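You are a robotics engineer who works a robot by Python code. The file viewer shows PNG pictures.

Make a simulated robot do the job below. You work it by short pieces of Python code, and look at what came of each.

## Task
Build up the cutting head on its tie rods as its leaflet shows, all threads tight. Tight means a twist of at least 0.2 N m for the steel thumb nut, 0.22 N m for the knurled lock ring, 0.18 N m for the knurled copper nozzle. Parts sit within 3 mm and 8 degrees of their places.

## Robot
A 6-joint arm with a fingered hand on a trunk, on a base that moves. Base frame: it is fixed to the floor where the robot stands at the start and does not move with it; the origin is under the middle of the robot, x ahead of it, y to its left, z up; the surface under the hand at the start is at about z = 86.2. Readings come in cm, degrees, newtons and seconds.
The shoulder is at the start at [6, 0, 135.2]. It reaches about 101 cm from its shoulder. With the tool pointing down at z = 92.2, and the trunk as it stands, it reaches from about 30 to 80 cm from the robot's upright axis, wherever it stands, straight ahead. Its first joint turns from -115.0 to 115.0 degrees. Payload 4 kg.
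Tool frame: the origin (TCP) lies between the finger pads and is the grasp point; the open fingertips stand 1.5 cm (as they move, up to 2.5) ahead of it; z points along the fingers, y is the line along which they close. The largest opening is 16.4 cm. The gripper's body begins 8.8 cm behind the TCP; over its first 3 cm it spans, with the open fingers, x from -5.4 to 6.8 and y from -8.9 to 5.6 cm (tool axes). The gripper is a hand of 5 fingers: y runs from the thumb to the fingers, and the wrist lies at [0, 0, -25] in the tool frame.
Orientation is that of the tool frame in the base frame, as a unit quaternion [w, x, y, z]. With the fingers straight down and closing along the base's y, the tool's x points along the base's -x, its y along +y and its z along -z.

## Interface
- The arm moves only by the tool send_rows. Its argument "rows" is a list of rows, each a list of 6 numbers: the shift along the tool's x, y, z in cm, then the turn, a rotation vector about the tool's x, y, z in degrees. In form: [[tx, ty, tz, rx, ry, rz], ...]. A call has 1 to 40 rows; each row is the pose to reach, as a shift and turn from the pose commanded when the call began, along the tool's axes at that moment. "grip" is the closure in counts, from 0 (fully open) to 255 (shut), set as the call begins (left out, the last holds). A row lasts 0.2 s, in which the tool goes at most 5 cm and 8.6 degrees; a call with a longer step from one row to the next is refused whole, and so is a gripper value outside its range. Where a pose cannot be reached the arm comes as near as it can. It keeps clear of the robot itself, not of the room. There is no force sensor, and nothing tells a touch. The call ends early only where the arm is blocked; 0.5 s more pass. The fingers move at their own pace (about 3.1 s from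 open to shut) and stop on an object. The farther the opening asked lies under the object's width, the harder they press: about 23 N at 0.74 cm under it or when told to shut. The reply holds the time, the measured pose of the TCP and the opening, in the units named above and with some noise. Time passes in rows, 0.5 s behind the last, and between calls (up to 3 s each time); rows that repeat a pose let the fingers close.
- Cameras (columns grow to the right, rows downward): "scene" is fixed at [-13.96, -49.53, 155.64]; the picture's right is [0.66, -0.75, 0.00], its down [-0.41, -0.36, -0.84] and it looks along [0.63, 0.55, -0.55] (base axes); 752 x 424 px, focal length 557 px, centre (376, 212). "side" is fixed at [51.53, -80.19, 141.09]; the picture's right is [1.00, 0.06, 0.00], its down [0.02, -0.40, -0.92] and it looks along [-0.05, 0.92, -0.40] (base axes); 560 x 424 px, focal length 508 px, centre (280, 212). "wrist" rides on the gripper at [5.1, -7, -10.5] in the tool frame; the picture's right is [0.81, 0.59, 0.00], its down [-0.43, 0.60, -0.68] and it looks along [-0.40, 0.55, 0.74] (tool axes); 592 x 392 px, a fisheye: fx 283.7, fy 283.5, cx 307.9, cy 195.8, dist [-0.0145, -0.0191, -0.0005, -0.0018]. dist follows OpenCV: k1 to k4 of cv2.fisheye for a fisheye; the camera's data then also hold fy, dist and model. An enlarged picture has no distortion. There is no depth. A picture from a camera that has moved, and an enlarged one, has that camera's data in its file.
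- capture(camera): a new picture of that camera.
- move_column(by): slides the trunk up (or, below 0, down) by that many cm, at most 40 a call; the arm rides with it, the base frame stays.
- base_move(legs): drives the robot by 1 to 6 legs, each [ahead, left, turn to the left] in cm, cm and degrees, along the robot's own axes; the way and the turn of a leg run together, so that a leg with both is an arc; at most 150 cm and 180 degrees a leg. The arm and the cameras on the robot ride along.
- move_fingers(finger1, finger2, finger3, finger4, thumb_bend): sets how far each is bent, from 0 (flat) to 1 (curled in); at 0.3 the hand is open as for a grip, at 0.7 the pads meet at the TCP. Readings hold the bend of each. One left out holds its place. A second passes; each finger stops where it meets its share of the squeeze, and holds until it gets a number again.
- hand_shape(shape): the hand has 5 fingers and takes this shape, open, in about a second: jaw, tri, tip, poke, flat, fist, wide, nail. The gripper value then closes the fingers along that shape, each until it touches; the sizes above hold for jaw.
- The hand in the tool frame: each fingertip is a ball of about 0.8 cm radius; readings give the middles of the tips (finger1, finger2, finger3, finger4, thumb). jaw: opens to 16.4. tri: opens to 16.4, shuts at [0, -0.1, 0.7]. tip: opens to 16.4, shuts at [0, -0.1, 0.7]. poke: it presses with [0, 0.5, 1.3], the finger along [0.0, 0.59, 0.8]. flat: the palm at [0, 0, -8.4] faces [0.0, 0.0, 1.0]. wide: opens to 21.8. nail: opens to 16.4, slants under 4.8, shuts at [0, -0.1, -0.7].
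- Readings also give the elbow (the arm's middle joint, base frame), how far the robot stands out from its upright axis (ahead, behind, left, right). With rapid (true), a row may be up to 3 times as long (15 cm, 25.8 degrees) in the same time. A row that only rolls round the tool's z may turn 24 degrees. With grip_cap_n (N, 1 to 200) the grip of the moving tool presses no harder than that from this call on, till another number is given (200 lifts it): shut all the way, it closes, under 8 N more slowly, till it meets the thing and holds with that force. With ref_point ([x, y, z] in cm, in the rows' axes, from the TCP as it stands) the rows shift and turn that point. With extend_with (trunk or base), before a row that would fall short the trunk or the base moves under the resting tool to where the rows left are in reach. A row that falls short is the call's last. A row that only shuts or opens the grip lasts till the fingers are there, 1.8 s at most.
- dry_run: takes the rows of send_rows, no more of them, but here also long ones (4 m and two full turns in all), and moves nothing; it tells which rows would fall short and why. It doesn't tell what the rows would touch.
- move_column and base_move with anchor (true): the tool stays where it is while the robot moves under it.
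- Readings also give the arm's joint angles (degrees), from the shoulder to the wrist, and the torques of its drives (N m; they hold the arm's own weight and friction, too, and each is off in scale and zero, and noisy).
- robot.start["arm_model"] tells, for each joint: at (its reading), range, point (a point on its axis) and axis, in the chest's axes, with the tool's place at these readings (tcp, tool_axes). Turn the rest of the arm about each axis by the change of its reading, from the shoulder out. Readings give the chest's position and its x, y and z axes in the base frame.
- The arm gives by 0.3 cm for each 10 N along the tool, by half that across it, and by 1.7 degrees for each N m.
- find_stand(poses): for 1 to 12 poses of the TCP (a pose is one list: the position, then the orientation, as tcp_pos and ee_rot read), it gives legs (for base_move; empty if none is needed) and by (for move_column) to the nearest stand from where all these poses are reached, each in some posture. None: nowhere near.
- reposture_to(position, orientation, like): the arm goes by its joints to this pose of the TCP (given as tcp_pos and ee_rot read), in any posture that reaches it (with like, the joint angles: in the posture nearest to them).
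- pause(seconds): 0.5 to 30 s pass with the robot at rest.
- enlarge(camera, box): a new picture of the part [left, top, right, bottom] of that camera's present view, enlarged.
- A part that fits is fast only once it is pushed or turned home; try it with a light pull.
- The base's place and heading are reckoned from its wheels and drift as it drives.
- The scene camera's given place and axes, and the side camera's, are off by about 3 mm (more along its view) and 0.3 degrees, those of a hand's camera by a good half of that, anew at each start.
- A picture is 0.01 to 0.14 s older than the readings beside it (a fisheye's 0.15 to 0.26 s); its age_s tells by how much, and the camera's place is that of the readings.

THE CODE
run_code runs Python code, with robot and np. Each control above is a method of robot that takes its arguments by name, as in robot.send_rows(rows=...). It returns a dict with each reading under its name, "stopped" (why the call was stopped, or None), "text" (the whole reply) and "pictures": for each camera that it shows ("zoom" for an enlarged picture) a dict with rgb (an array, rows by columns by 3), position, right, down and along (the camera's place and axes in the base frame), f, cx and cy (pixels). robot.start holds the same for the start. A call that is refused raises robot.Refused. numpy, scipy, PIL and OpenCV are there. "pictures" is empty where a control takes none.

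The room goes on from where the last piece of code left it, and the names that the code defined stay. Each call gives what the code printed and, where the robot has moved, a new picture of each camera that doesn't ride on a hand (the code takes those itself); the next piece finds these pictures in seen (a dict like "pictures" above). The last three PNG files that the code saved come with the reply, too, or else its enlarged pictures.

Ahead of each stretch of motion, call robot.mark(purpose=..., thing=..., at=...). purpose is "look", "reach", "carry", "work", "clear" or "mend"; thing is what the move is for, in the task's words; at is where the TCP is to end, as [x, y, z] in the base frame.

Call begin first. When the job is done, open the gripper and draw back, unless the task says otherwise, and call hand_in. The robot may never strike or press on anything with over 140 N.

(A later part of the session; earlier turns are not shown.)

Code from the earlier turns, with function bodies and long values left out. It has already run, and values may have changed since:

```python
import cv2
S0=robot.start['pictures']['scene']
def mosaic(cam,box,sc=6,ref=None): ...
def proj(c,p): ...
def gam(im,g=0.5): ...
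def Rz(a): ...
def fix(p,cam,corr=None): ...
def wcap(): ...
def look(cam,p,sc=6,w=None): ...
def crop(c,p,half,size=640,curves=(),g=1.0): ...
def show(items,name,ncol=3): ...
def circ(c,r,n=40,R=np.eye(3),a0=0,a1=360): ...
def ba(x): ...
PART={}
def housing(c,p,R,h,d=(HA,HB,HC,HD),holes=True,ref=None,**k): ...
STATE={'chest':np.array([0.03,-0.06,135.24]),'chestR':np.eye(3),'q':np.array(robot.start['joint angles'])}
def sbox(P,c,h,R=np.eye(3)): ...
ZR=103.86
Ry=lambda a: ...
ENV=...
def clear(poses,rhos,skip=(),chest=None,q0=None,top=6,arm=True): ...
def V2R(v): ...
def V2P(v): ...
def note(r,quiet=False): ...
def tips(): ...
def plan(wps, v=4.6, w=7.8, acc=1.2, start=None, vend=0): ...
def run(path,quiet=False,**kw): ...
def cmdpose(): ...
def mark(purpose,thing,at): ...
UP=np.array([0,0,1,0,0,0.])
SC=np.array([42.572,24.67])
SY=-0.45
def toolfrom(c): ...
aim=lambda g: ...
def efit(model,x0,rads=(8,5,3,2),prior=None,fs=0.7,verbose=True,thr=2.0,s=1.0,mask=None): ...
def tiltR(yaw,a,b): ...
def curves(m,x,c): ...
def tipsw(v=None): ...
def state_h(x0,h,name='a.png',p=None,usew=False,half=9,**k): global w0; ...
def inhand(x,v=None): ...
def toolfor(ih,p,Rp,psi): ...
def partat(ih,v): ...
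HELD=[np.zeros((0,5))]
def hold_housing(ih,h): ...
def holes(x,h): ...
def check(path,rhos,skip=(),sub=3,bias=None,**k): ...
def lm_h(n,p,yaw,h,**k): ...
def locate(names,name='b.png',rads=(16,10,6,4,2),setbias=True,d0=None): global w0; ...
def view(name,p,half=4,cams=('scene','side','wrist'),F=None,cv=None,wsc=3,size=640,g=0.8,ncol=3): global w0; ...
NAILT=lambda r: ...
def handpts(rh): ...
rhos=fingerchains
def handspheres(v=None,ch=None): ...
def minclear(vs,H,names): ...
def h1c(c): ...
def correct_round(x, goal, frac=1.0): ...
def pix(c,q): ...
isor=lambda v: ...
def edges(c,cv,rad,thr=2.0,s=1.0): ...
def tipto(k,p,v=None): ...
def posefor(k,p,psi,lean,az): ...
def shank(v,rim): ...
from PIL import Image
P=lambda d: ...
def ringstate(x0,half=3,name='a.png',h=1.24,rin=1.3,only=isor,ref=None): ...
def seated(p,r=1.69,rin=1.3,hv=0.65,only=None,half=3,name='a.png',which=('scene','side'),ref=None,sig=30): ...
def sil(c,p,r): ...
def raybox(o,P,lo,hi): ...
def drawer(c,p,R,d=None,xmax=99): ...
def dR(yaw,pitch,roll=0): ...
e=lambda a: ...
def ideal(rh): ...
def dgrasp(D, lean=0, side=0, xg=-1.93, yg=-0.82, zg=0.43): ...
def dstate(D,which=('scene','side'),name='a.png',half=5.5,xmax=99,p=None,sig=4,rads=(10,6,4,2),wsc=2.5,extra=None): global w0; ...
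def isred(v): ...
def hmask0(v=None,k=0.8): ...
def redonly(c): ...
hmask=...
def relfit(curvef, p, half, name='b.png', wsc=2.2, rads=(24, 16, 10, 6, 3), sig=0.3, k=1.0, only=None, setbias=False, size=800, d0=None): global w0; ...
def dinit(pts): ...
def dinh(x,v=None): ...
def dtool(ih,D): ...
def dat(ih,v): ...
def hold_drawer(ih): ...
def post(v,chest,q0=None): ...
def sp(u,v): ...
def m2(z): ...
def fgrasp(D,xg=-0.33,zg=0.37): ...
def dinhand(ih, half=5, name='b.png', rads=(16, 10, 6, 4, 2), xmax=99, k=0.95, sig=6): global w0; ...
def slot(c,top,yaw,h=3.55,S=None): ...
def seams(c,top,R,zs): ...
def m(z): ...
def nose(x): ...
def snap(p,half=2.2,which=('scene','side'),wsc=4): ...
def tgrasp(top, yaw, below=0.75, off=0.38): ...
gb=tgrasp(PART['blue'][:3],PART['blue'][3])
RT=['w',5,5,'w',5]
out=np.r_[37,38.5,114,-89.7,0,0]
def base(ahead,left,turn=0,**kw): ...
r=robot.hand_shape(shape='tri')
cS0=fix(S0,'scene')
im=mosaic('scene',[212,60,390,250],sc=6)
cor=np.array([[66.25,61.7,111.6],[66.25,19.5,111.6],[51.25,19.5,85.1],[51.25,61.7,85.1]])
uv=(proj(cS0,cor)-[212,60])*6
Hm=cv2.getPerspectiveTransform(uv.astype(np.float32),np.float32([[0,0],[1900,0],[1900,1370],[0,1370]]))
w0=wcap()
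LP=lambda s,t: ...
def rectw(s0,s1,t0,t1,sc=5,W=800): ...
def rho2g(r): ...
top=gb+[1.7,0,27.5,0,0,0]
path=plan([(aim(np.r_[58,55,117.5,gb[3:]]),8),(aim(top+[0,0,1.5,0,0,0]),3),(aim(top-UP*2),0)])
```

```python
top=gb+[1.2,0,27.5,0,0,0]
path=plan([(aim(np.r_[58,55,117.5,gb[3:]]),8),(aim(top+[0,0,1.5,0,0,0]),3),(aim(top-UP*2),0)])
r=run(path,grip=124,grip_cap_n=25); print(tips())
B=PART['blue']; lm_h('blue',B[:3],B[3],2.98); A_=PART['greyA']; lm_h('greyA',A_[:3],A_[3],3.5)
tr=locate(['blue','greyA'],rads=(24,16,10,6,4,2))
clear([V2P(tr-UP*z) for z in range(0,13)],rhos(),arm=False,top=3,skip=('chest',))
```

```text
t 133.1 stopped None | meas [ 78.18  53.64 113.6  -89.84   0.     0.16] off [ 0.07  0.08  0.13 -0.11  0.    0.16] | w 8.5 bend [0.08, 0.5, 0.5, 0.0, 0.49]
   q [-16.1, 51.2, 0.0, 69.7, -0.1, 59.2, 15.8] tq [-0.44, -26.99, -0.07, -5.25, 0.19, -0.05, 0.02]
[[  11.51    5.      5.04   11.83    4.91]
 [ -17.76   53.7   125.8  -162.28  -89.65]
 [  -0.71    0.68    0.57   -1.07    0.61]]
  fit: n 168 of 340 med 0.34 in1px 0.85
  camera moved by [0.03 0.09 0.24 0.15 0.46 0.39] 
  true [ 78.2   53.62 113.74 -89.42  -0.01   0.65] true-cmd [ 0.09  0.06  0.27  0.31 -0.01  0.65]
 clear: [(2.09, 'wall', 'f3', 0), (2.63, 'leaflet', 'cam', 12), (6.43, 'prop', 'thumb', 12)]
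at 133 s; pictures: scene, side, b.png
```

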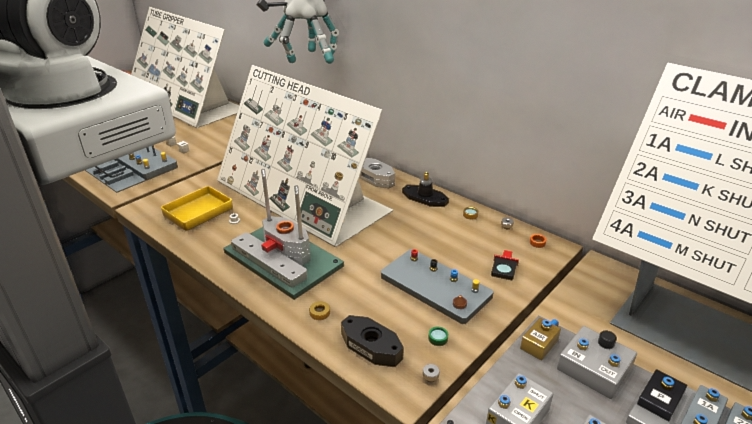

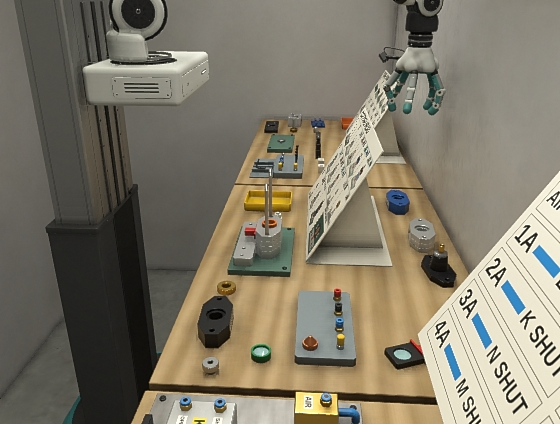

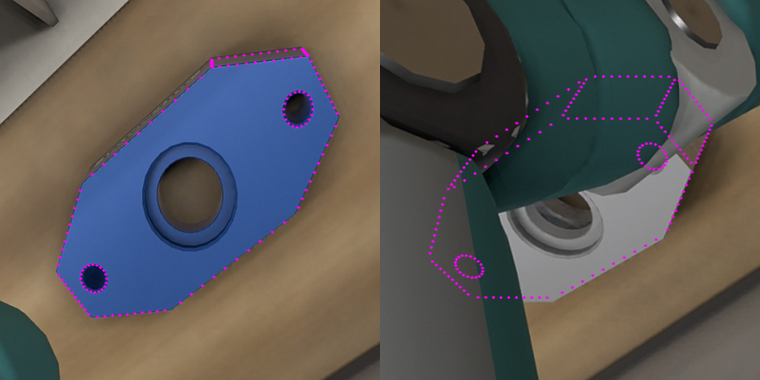

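```python
STATE['bias']=np.array([0.2,0.15,0.1,0.2,0,0.])
def column(by,**kw):
    r=robot.move_column(by=by,**kw)
    if not kw.get('anchor'): STATE['cmd']=STATE['cmd']+UP*by
    note(r); STATE['cmd']=cmdpose(); print('chest',STATE['chest'],'cmd',STATE['cmd']); return r
r=column(-11)
hov=gb+UP*3.0
path=plan([(aim(gb+[1.0,0,9,0,0,0]),4),(aim(hov),0,2.5)],acc=0.9); check(path,rhos(),top=5)
r=run(path)
hB=lambda c:housing(c,B[:3],Rz(B[3]),2.98)+[circ(B[:3],1.87,30)]
tr=relfit(hB,B[:3]-[0,0,1],7,wsc=1.7,k=0.9); print((tipsw(tr)-B[:3]).round(2))
```

```text
t 135.1 stopped None | meas [ 78.15  53.68 102.67 -89.84   0.08   0.08] off [ 0.04  0.12  0.2  -0.11  0.08  0.08] | w 8.5 bend [0.08, 0.5, 0.5, 0.0, 0.49]
   q [-16.1, 51.1, 0.0, 69.8, -0.1, 59.1, 15.8] tq [-0.36, -26.22, 0.2, -6.04, 0.2, 0.0, -0.02]
chest [  8.15  35.41 126.14] cmd [ 78.11  53.57 102.55 -89.73   0.01  -0.  ]
 rows 8 | every row is in reach
 clear: [(1.98, 'blue', 'f2', 24), (2.04, 'wall', 'f3', 0), (2.15, 'prop', 'thumb', 24), (2.33, 'leaflet', 'cam', 7), (4.36, 'foot', 'thumb', 24)]
 q end [-16.  61.   0.  71.   0.  48.  16.] min [-16.  52.   0.  69.   0.  48.  15.] max [-16.  61.   0.  71.   0.  59.  16.] ik err 0.00
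t 137.0 stopped None | meas [ 76.73  53.71  90.85 -89.84   0.     0.16] off [ 0.02  0.05 -0.02  0.09  0.    0.16] | w 8.5 bend [0.08, 0.5, 0.5, 0.0, 0.49]
   q [-16.5, 60.3, 0.0, 71.7, -0.1, 48.0, 16.3] tq [-0.04, -27.42, 0.17, -4.81, 0.25, 0.01, -0.02]
  fit: n 161 of 200 med 0.31 in1px 0.80
  camera moved by [ 0.01 -0.08  0.16] true [ 76.64  53.73  91.11 -89.74  -0.17   0.14] true-cmd [-0.07  0.07  0.24  0.19 -0.17  0.14]
[[ -3.44  10.87   3.78]
 [  4.13   2.9    2.39]
 [  4.22  -3.01   2.52]
 [ -3.43 -11.36   4.21]
 [ -4.8   -0.07   2.49]]
at 137 s; pictures: scene, side, b.png
```

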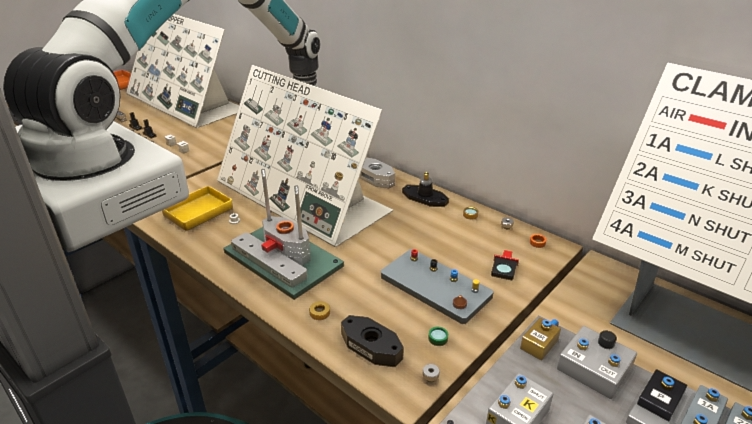

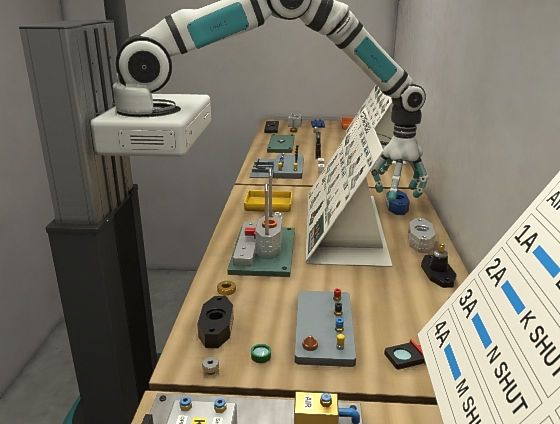

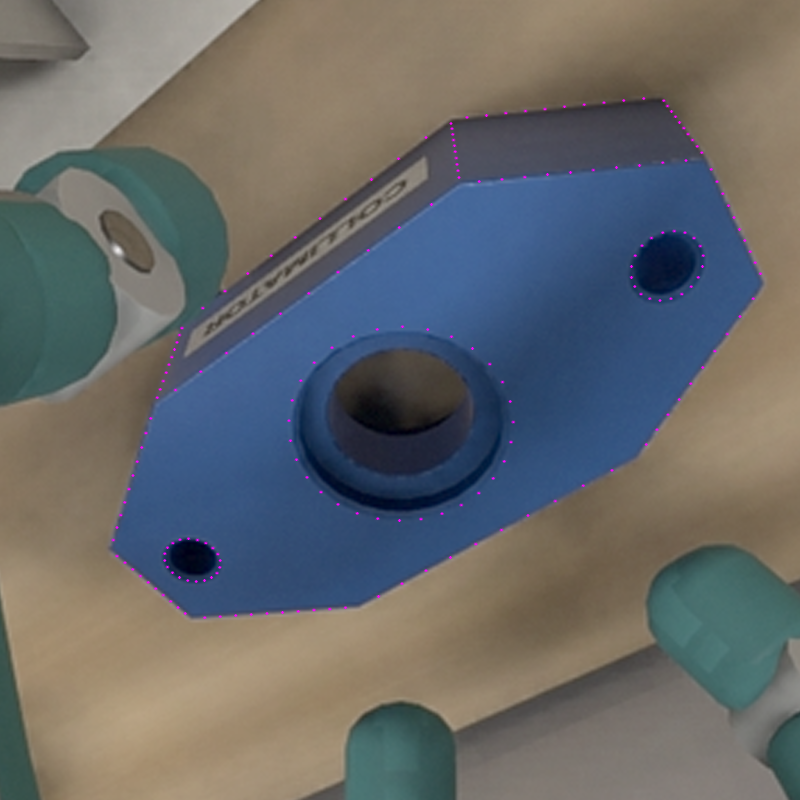

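```python
STATE['bias']=np.array([-0.07,0.07,0.2,0.15,0,0.])
gb=tgrasp(B[:3],B[3],below=0.8)
r=run(plan([(aim(gb+UP*1.8),0.8,1.2),(aim(gb),0,1.0)],acc=0.7))
r=run([STATE['cmd']],grip=200,grip_cap_n=12); print(tips())
def hinhand(ih,h,half=7,name='b.png',rads=(16,10,6,4,2),k=0.9,sig=4,wsc=1.6,curvef=None):
    global w0
    w0=wcap(); v0=toolfrom(w0); D=partat(ih,v0); p=D[:3]-[0,0,1]; c=look('wrist',p,sc=wsc,w=w0)
    f=curvef or (lambda c,p,R:housing(c,p,R,h)+[circ(p,1.85,30,R)])
    m=lambda x:[(c,cv) for cv in f(c,x[:3],tiltR(*x[3:6]))]
    x=efit(m,D,rads=rads,prior=lambda x:np.r_[(x[:3]-D[:3])/0.5,(x[3:]-D[3:])/sig],mask=hmask(v0,k)); ih=inhand(x,v0)
    print('  tips on part',((np.array(STATE['r']['fingertips'])-ih[0])@ih[1]).round(2).tolist(),'\n  in an upright hand:',partat(ih,np.r_[0,0,0,-90,0,0]))
    if name: show([crop(c,p,half,800,curves=curves(m,x,c),g=0.7)],name)
    return ih
ih=hinhand(inhand(np.r_[B[:4],0,0]),2.98)
```

```text
t 138.3 stopped None | meas [ 77.04  53.72  87.66 -89.84   0.     0.16] off [ 0.06 -0.02 -0.06  0.04  0.    0.16] | w 8.5 bend [0.08, 0.5, 0.5, 0.0, 0.49]
   q [-16.5, 64.4, 0.0, 68.9, -0.1, 46.7, 16.2] tq [0.16, -27.88, 0.21, -5.22, 0.21, -0.07, -0.03]
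t 140.3 stopped None | meas [ 77.06  53.71  87.66 -89.84   0.08   0.08] off [ 0.08 -0.03 -0.06  0.04  0.08  0.08] | w 5.87 bend [0.2, 0.56, 0.56, 0.18, 0.55]
   q [-16.5, 64.4, 0.0, 69.0, -0.1, 46.6, 16.2] tq [-0.38, -28.73, 0.21, -5.41, 0.2, 0.08, 0.03]
[[  10.07    3.63    3.65   10.44    3.7 ]
 [ -17.57   55.43  124.39 -162.03  -89.23]
 [   0.28    0.68    0.62   -0.09    0.58]]
  fit: n 139 of 200 med 0.28 in1px 0.91
  tips on part [[-2.59, 9.47, -0.71], [3.44, 1.93, -1.08], [3.47, -2.19, -0.99], [-2.75, -10.06, -0.2], [-3.24, -0.08, -0.94]] 
  in an upright hand: [-0.46  0.12  0.37 -0.07  0.41 -0.16]
at 140 s; pictures: scene, side, b.png
```

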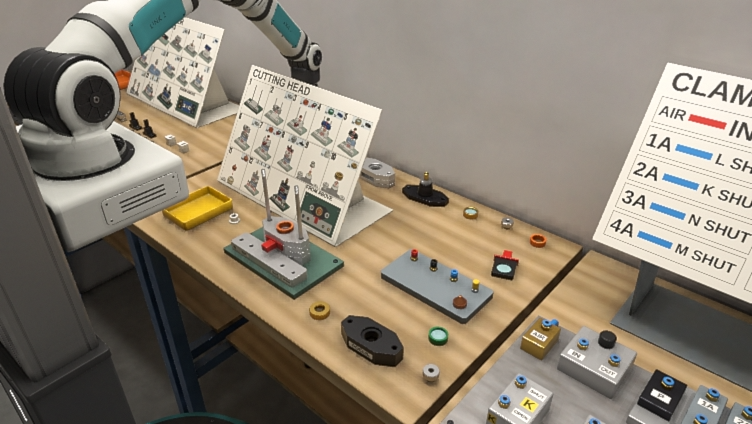

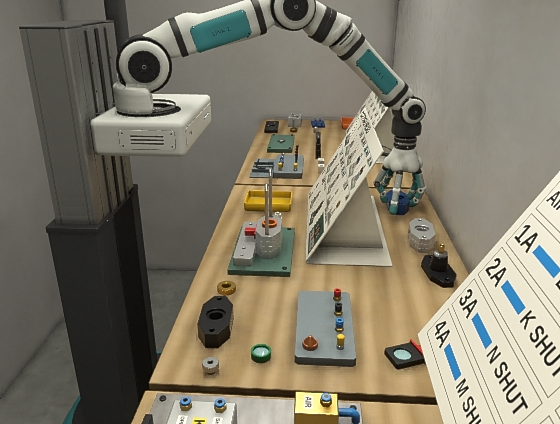

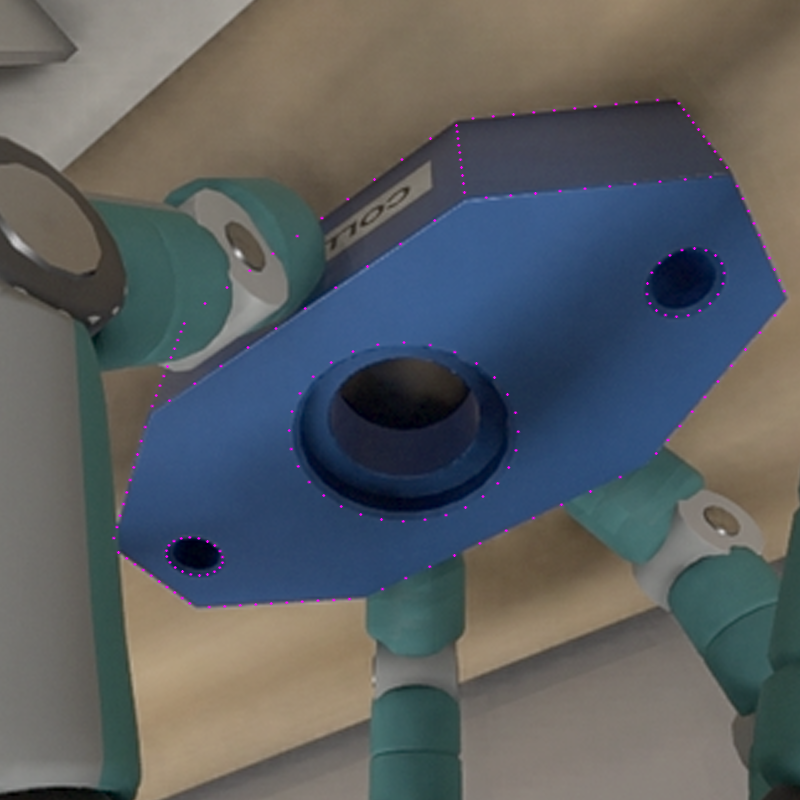

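```python
ENV.pop('blue'); hold_housing(ih,2.98)
c=STATE['cmd'].copy(); mark('carry','blue housing',[SC[0]+0.4,SC[1],95.3])
r=run(plan([(c+[0.3,0,3.0,0,0,0],0,1.0)],acc=0.5)); print(tips())
ih=hinhand(ih,2.98)
```

```text
t 141.8 stopped None | meas [ 77.33  53.84  90.8  -89.84   0.     0.16] off [0.05 0.1  0.08 0.04 0.   0.16] | w 5.86 bend [0.2, 0.56, 0.57, 0.21, 0.55]
   q [-16.5, 61.2, 0.0, 70.0, -0.1, 48.8, 16.2] tq [-0.12, -29.13, 0.03, -6.53, 0.27, 0.04, 0.01]
[[  10.      3.54    3.53   10.12    3.79]
 [ -18.18   54.42  125.09 -161.98  -90.15]
 [   0.29    0.67    0.61    0.17    0.62]]
  fit: n 133 of 200 med 0.30 in1px 0.92
  tips on part [[-2.56, 9.37, -0.58], [3.39, 1.9, -1.03], [3.38, -2.19, -0.98], [-2.68, -9.75, -0.51], [-3.29, -0.14, -0.93]] 
  in an upright hand: [-0.51  0.15  0.34  0.33 -0.17 -0.46]
at 142 s; pictures: scene, side, b.png
```

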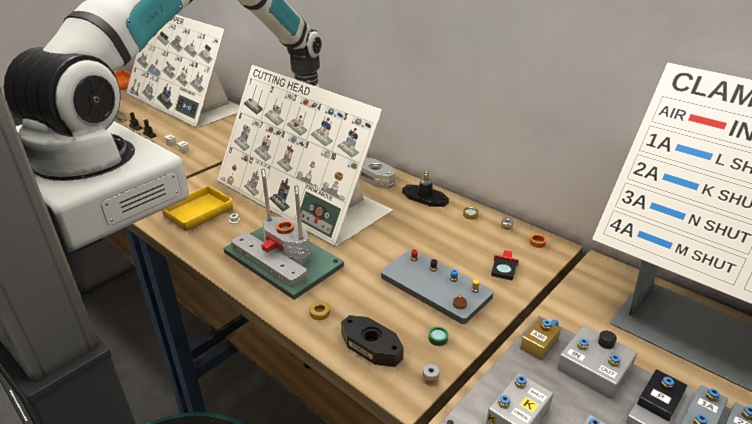

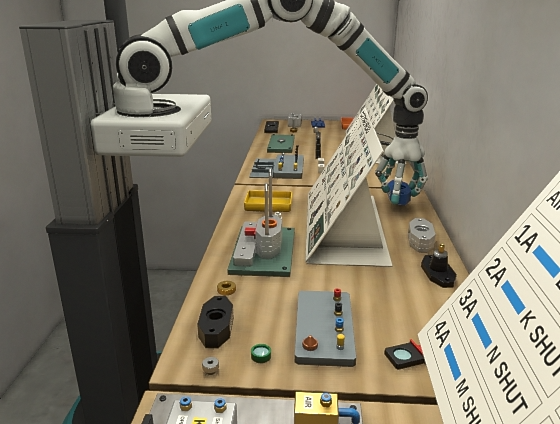

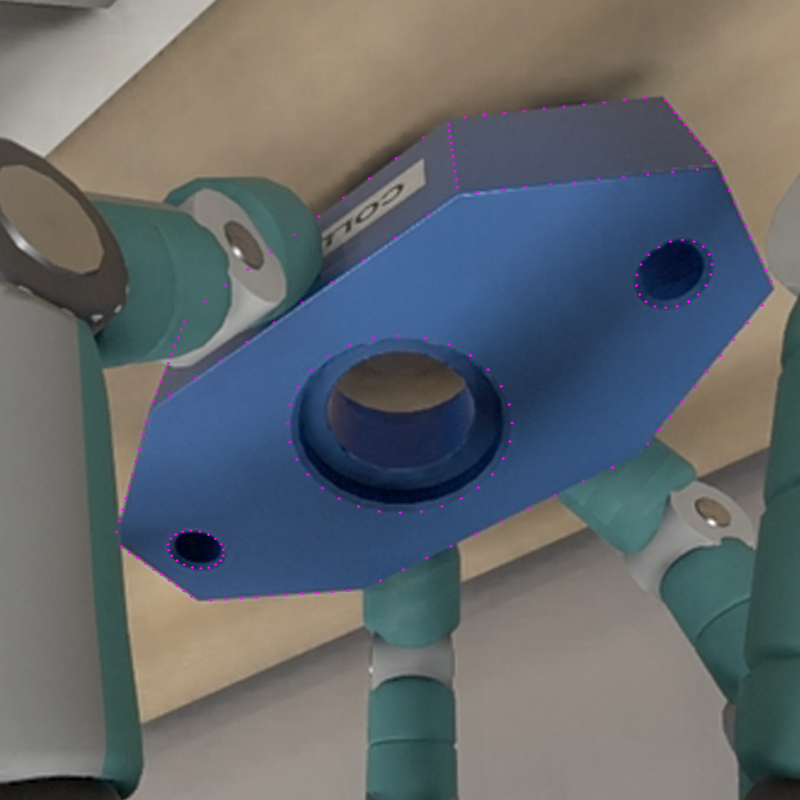

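```python
STATE['bias']=np.array([0,0.2,0.0,0,0,0.])
GO=np.r_[SC[0]+0.03,SC[1]-0.01]
hv=toolfor(ih,[GO[0],GO[1],ZR+1.2+2.98],Rz(SY),-90); print(hv)
c=STATE['cmd'].copy(); O=c[3:]
path=plan([(np.r_[78.2,53.6,98,O],4),(np.r_[78.2,52.5,118,O],5),(np.r_[62,43,118,O],8),(aim(hv+[1,1,4,0,0,0]),3.5),(aim(hv),0,1.8)],v=4.2,acc=0.9)
check(path,rhos(),top=6)
```

```text
[ 43.1   24.51 107.7  -90.78   0.17   0.46]
 rows 23 | every row is in reach
 clear: [(1.64, 'rod1', 'held', 69), (1.69, 'rod2', 'held', 69), (2.38, 'leaflet', 'cam', 14), (2.8, 'wall', 'f3', 19), (2.89, 'prop', 'thumb', 0), (3.03, 'table', 'held', 0)]
 q end [ 21.  -2.   0. 143.   0.  40. -20.] min [-16.  -6.   0.  67.   0.  40. -20.] max [ 21.  62.   0. 143.   0.  72.  16.] ik err 0.00
at 142 s; pictures: scene, side
```

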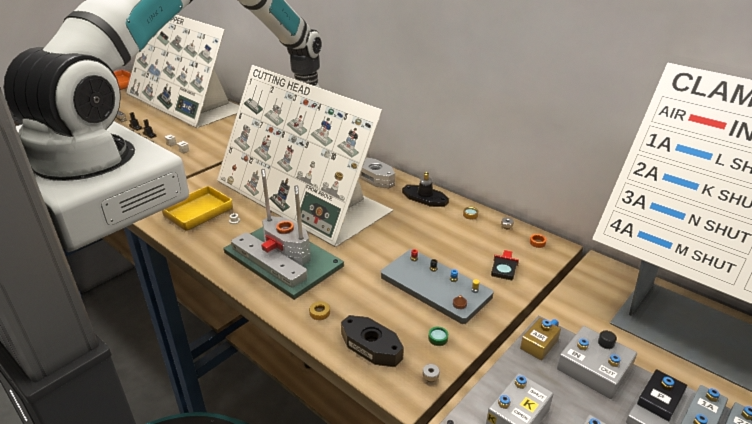

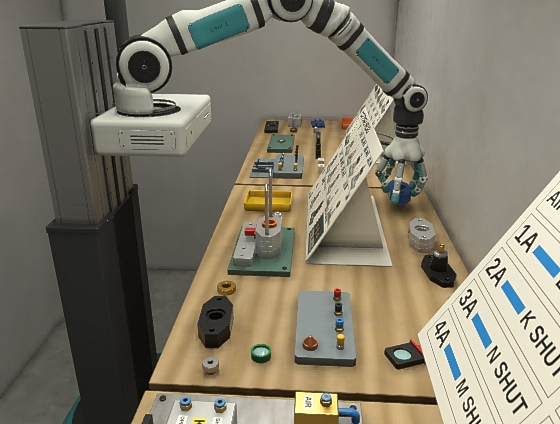

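```python
r=run(path); print(tips())
ih=hinhand(ih,2.98,name=None)
x=state_h(partat(ih,STATE['cmd']+STATE['bias']),2.98,rads=(16,10,6,4,2)); print(holes(x,2.98))
```

```text
t 147.3 stopped None | meas [ 43.11  24.41 107.83 -90.65   0.32   0.49] off [0.01 0.1  0.13 0.13 0.16 0.03] | w 5.74 bend [0.2, 0.57, 0.57, 0.21, 0.55]
   q [20.4, -2.3, 0.0, 142.8, 0.4, 40.0, -20.2] tq [-0.17, -10.2, 0.37, -5.32, 0.19, 0.02, -0.01]
[[  10.      3.45    3.5    10.12    3.92]
 [ -18.18   53.36  126.87 -161.98  -90.73]
 [   0.29    0.58    0.58    0.17    0.81]]
  fit: n 139 of 200 med 0.28 in1px 0.90
  tips on part [[-2.53, 9.37, -0.49], [3.36, 1.94, -0.9], [3.4, -2.22, -0.92], [-2.52, -9.75, -0.43], [-3.33, -0.18, -1.03]] 
  in an upright hand: [-0.61  0.13  0.27 -0.07 -0.18 -0.95]
  fit: n 250 of 440 med 0.39 in1px 0.87
part [ 42.42  24.66 107.99  -0.47   0.34  -0.15]
[[-2.39  9.36 -0.58]
 [ 3.46  1.89 -0.91]
 [ 3.47 -2.27 -0.89]
 [-2.5  -9.76 -0.4 ]
 [-3.24 -0.18 -1.06]]
[array([-0.14,  0.01,  1.12]), array([-0.14,  0.01,  1.18])]
at 147 s; pictures: scene, side, a.png
```

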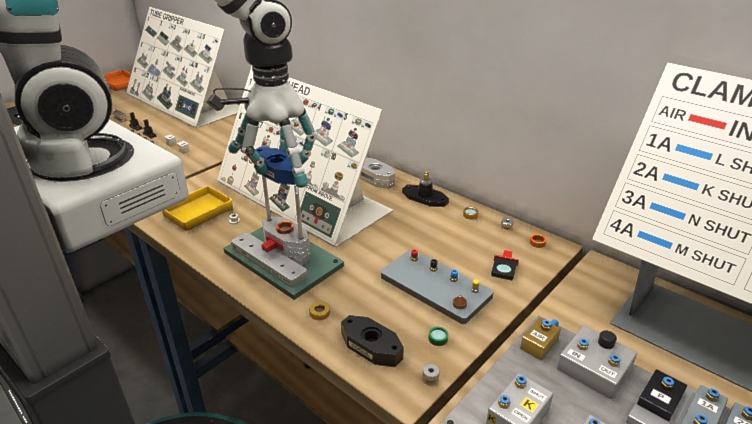

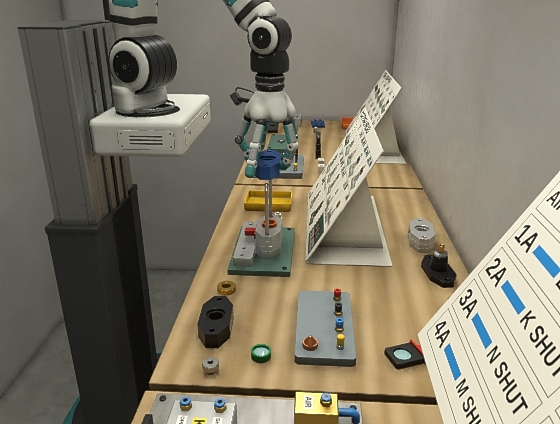

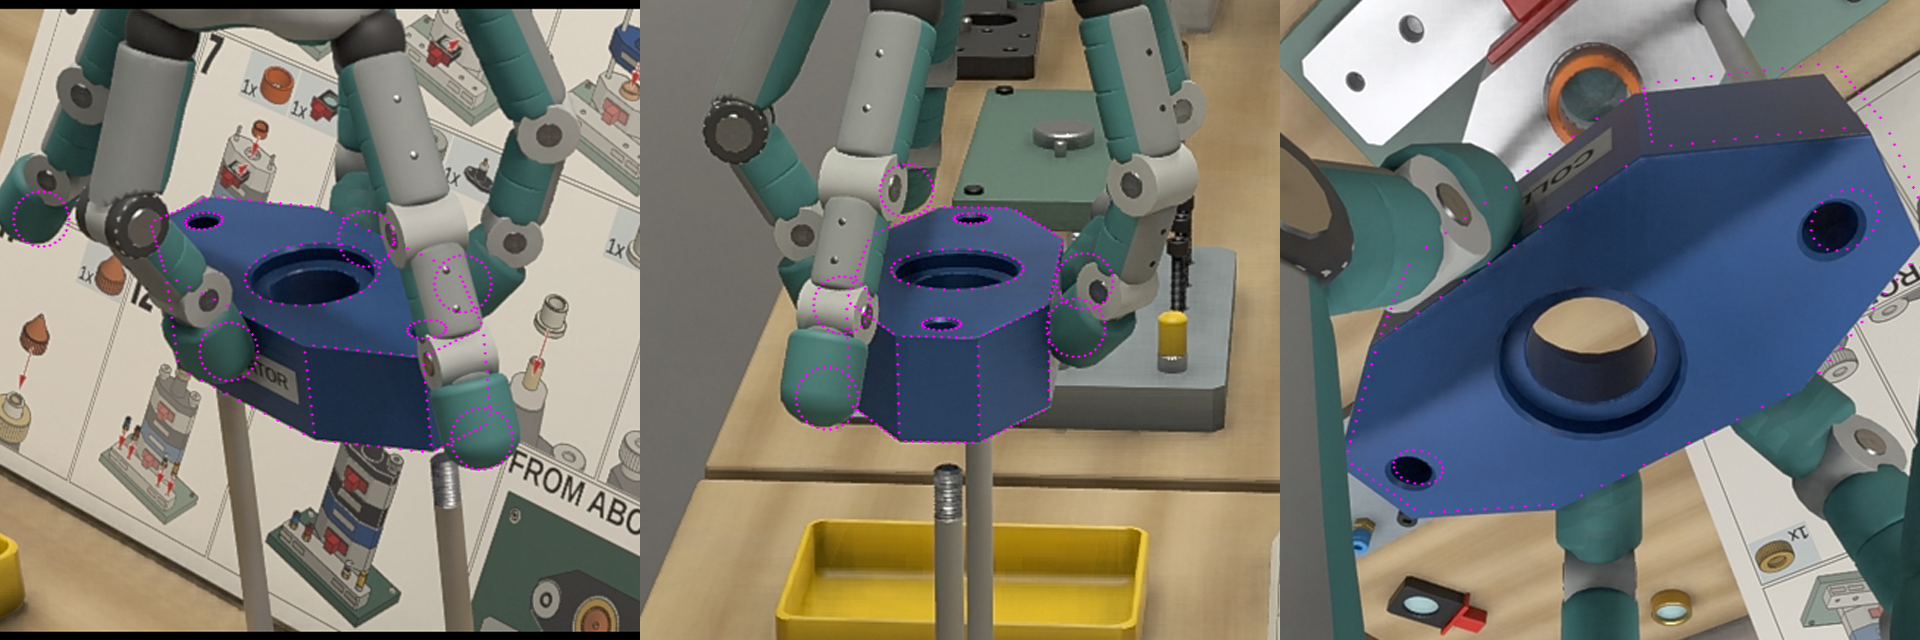

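```python
c=STATE['cmd'].copy()
r=run([c+[0.12,0,-0.4,0,0,0],c+[0.18,0,-0.85,0,0,0]]); print(tips())
x=state_h(x+[0.17,0,-0.85,0,0,0],2.98,rads=(8,6,4,2)); print(holes(x,2.98))
```

```text
t 148.0 stopped None | meas [ 43.18  24.18 106.88 -90.73   0.32   0.49] off [-0.1  -0.13  0.03  0.05  0.15  0.03] | w 5.74 bend [0.2, 0.57, 0.57, 0.21, 0.55]
   q [20.5, -0.5, 0.0, 142.6, 0.4, 38.4, -20.3] tq [-0.07, -11.34, 0.19, -4.78, 0.2, 0.04, 0.0]
[[  10.      3.52    3.5    10.12    3.92]
 [ -18.18   53.33  126.87 -161.98  -90.73]
 [   0.29    0.67    0.58    0.17    0.81]]
  fit: n 249 of 440 med 0.41 in1px 0.91
part [ 42.66  24.52 107.07  -0.51   0.35  -0.46]
[[-2.46  9.51 -0.49]
 [ 3.44  2.08 -0.94]
 [ 3.4  -2.12 -0.84]
 [-2.55 -9.61 -0.31]
 [-3.31 -0.04 -0.97]]
[array([ 0.11, -0.13,  0.2 ]), array([ 0.12, -0.13,  0.26])]
at 148 s; pictures: scene, side, a.png
```

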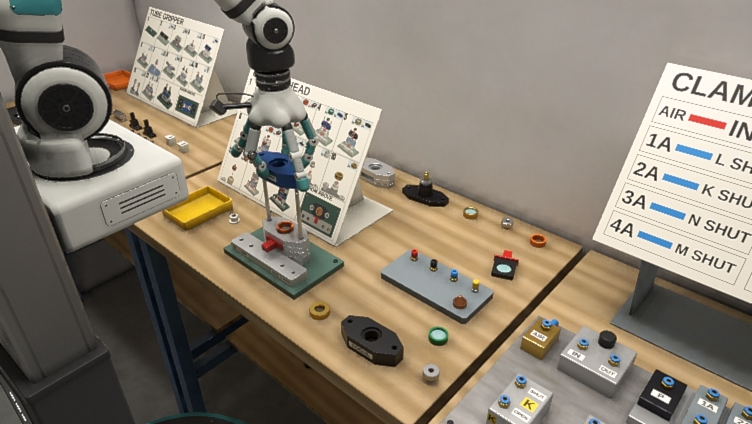

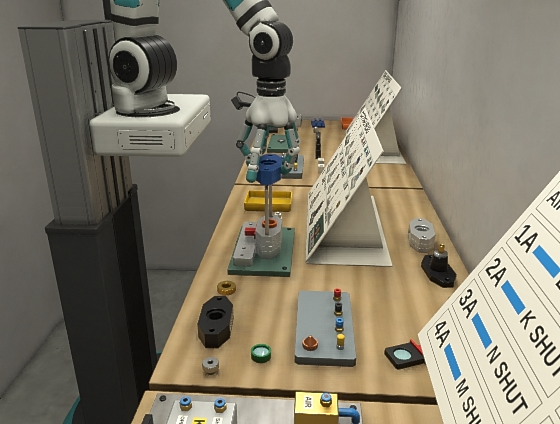

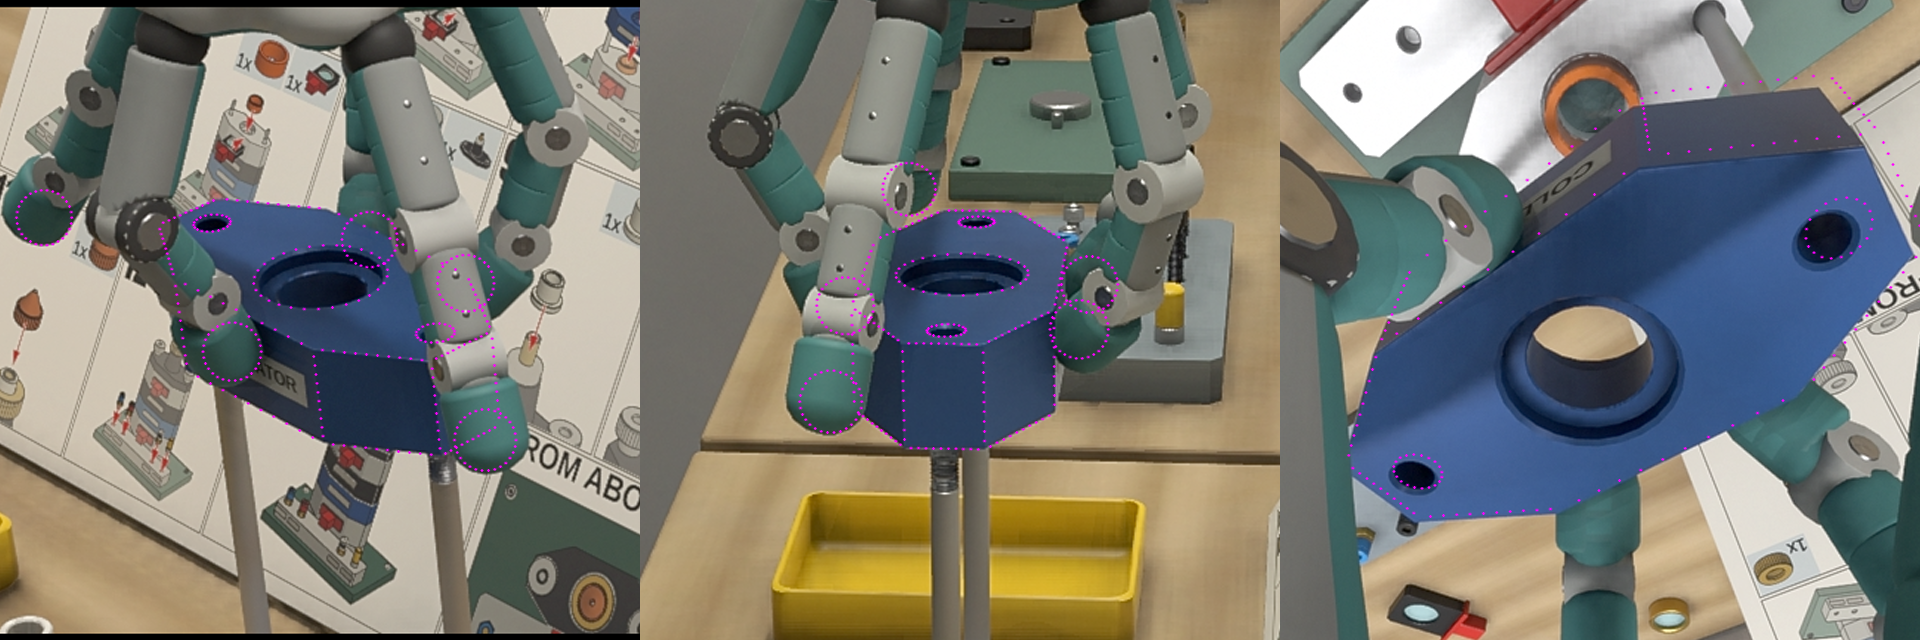

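```python
c=STATE['cmd'].copy()
r=run([c+[-0.09,0.12,-0.05,0,0,0]])
x=state_h(x+[-0.09,0.12,-0.05,0,0,0],2.98,rads=(6,4,2),name='a.png'); print(holes(x,2.98))
```

```text
t 148.4 stopped None | meas [ 43.32  24.4  106.9  -90.81   0.24   0.41] off [ 0.13 -0.03  0.1  -0.03  0.07 -0.05] | w 5.74 bend [0.2, 0.57, 0.57, 0.21, 0.55]
   q [20.3, -0.5, 0.0, 142.7, 0.4, 38.2, -20.0] tq [-0.63, -10.73, -0.18, -4.83, 0.07, -0.03, 0.04]
  fit: n 247 of 440 med 0.40 in1px 0.85
part [ 42.67  24.65 107.01  -0.57   0.31  -0.37]
[[-2.56  9.49 -0.48]
 [ 3.34  2.07 -0.93]
 [ 3.31 -2.13 -0.83]
 [-2.64 -9.63 -0.31]
 [-3.4  -0.06 -0.97]]
[array([ 0.1 , -0.  ,  0.14]), array([ 0.12, -0.  ,  0.2 ])]
at 148 s; pictures: scene, side, a.png
```

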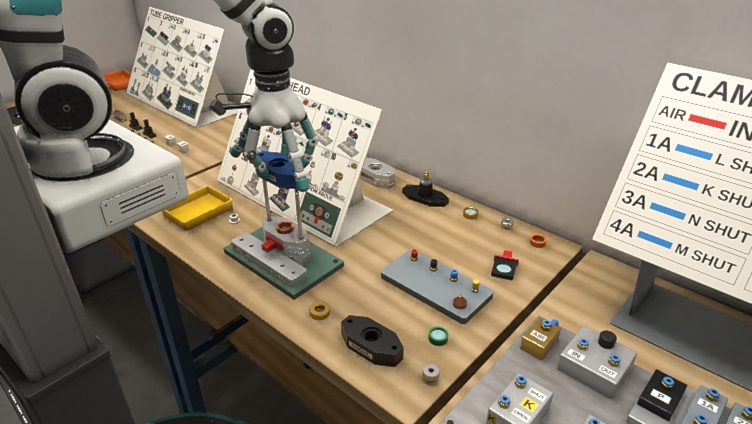

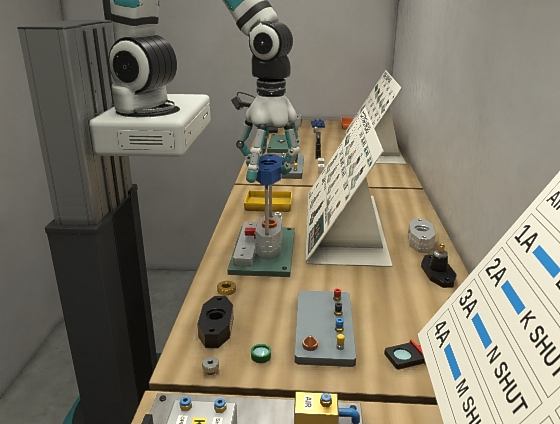

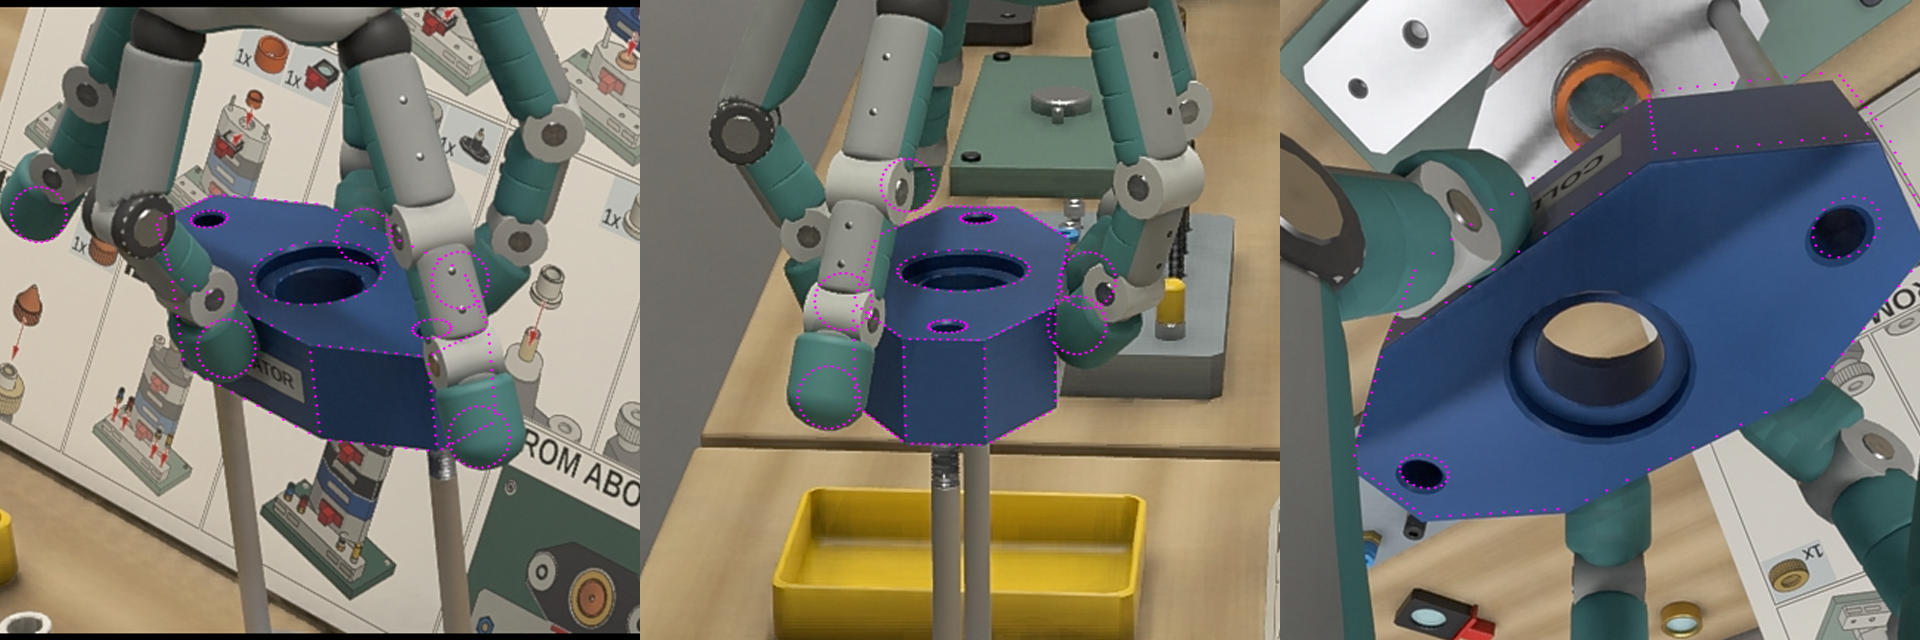

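```python
c=STATE['cmd'].copy()
r=run([c+[-0.1,0,-0.05,0,0,0],c+[-0.11,0,-0.25,0,0,0],c+[-0.11,0,-0.55,0,0,0],c+[-0.11,0,-0.9,0,0,0]]); print(tips())
x=state_h(x+[-0.1,0,-0.9,0,0,0],2.98,rads=(10,6,4,2),name='a.png'); print(holes(x,2.98))
```

```text
t 149.5 stopped None | meas [ 43.09  24.46 105.88 -90.81   0.24   0.41] off [ 0.01  0.03 -0.02 -0.03  0.07 -0.05] | w 5.74 bend [0.2, 0.57, 0.57, 0.21, 0.56]
   q [20.3, 0.7, 0.0, 143.2, 0.4, 36.6, -20.0] tq [-0.17, -11.53, 0.21, -4.53, 0.34, 0.04, -0.04]
[[  10.      3.57    3.5    10.12    3.81]
 [ -18.18   50.91  126.87 -161.98  -90.  ]
 [   0.29    0.69    0.58    0.17    0.63]]
  fit: n 251 of 440 med 0.41 in1px 0.84
part [ 42.51  24.72 106.11  -0.46   0.19  -0.43]
[[-2.5   9.42 -0.46]
 [ 3.34  2.14 -0.95]
 [ 3.35 -2.21 -0.84]
 [-2.61 -9.7  -0.33]
 [-3.25 -0.07 -0.79]]
[array([-0.04,  0.06, -0.74]), array([-0.04,  0.06, -0.71])]
at 150 s; pictures: scene, side, a.png
```

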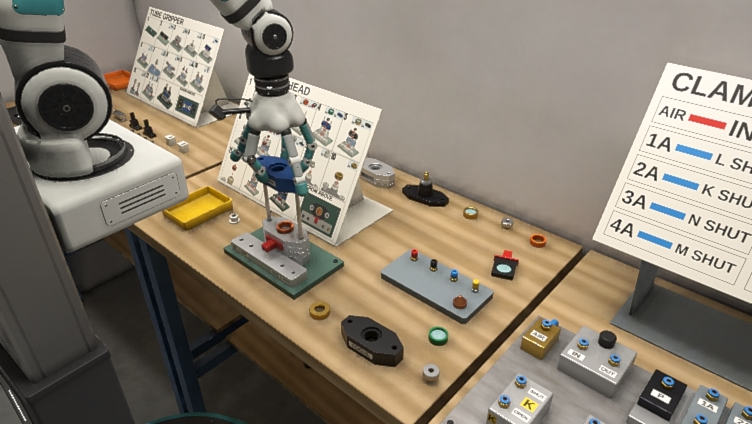

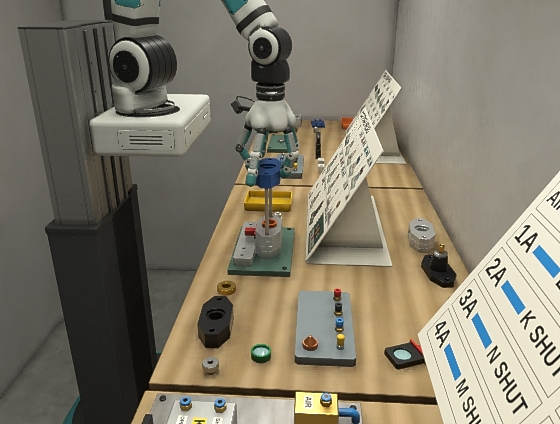

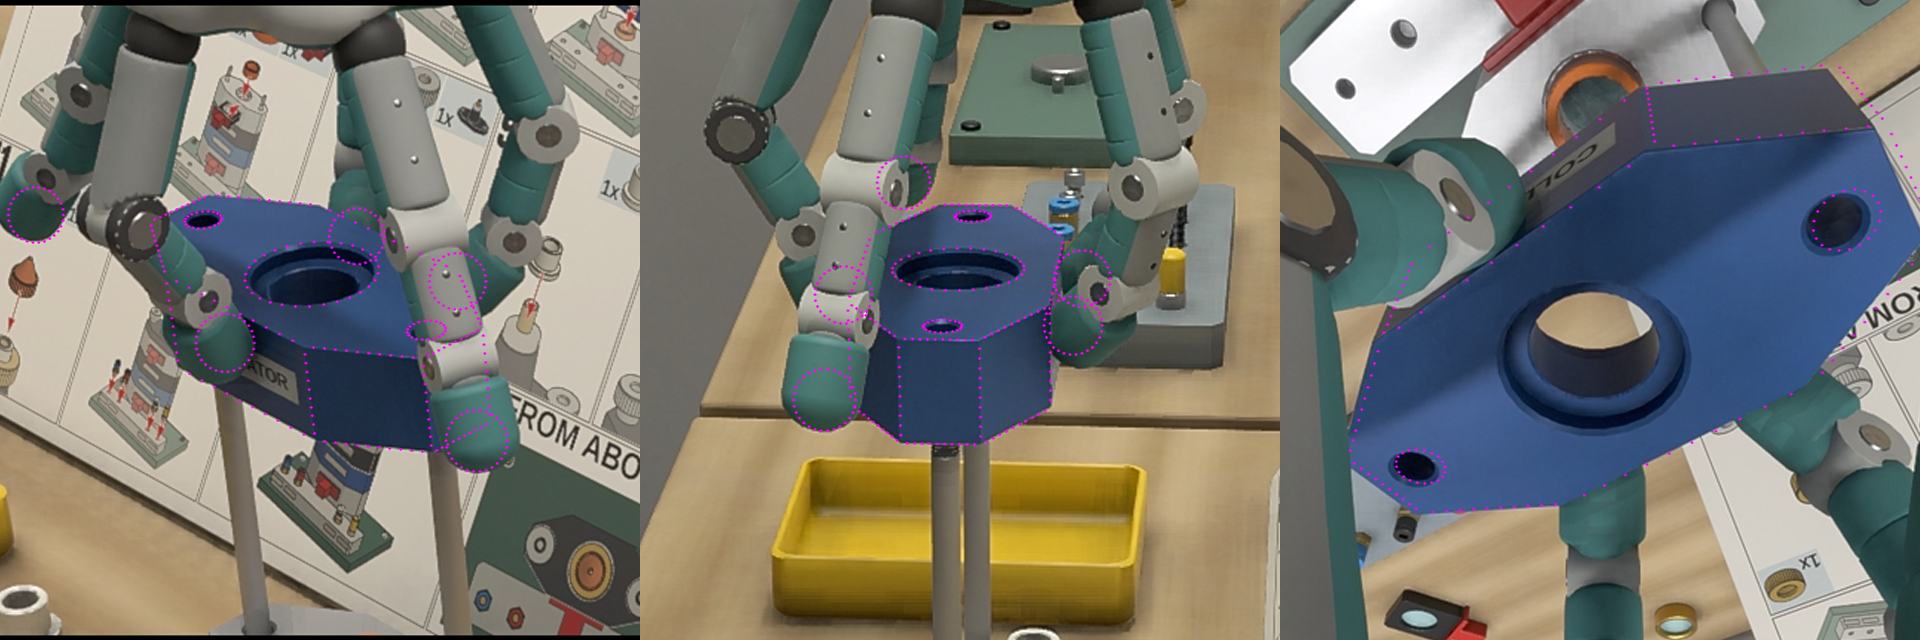

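```python
ih=inhand(x); HELD[0]=np.zeros((0,5))
H=handpts(rhos()); t=STATE['cmd']+STATE['bias']+[0.08,-0.03,0,0,0,0]
for topz in (97.5,97,96.5,96.2,95.9,95.6,95.3,94.92):
    v=t.copy(); v[2]+=topz-x[2]; print(topz,round(v[2],2),minclear([v],H[H[:,4]<5],['rod1','rod2']),minclear([v],H[H[:,4]==5],['rod1','rod2']))
print(np.round(rhos()[0],2),np.round(rhos()[3],2))
cs=view('a.png',t[:3]+[0,0,7.5],half=7,cams=('scene','side'),size=800,cv=lambda c:[circ(V2P(t)[0]+V2R(t)@[0,0,-8.8],5.5,80)])
```

```text
97.5 97.29 (0.31, 'rod2', 'f1') (2.02, 'rod1', 'palm')
97 96.79 (-0.0, 'rod2', 'f1') (1.52, 'rod1', 'palm')
96.5 96.29 (-0.23, 'rod2', 'f1') (1.02, 'rod1', 'palm')
96.2 95.99 (-0.35, 'rod2', 'f1') (0.72, 'rod1', 'palm')
95.9 95.69 (-0.52, 'rod2', 'f1') (0.42, 'rod1', 'palm')
95.6 95.39 (-0.56, 'rod2', 'f1') (0.12, 'rod1', 'palm')
95.3 95.09 (-0.57, 'rod1', 'f4') (-0.05, 'rod2', 'palm')
94.92 94.71 (-0.62, 'rod1', 'f4') (-0.05, 'rod2', 'palm')
[[ 4.37 -1.42 -9.  ]
 [ 7.54 -2.46 -5.24]
 [ 9.23 -3.02 -2.07]
 [ 9.5  -3.12  0.29]] [[-4.37 -1.42 -9.  ]
 [-7.62 -2.48 -5.3 ]
 [-9.34 -3.04 -2.19]
 [-9.62 -3.13  0.17]]
at 150 s; pictures: a.png
```

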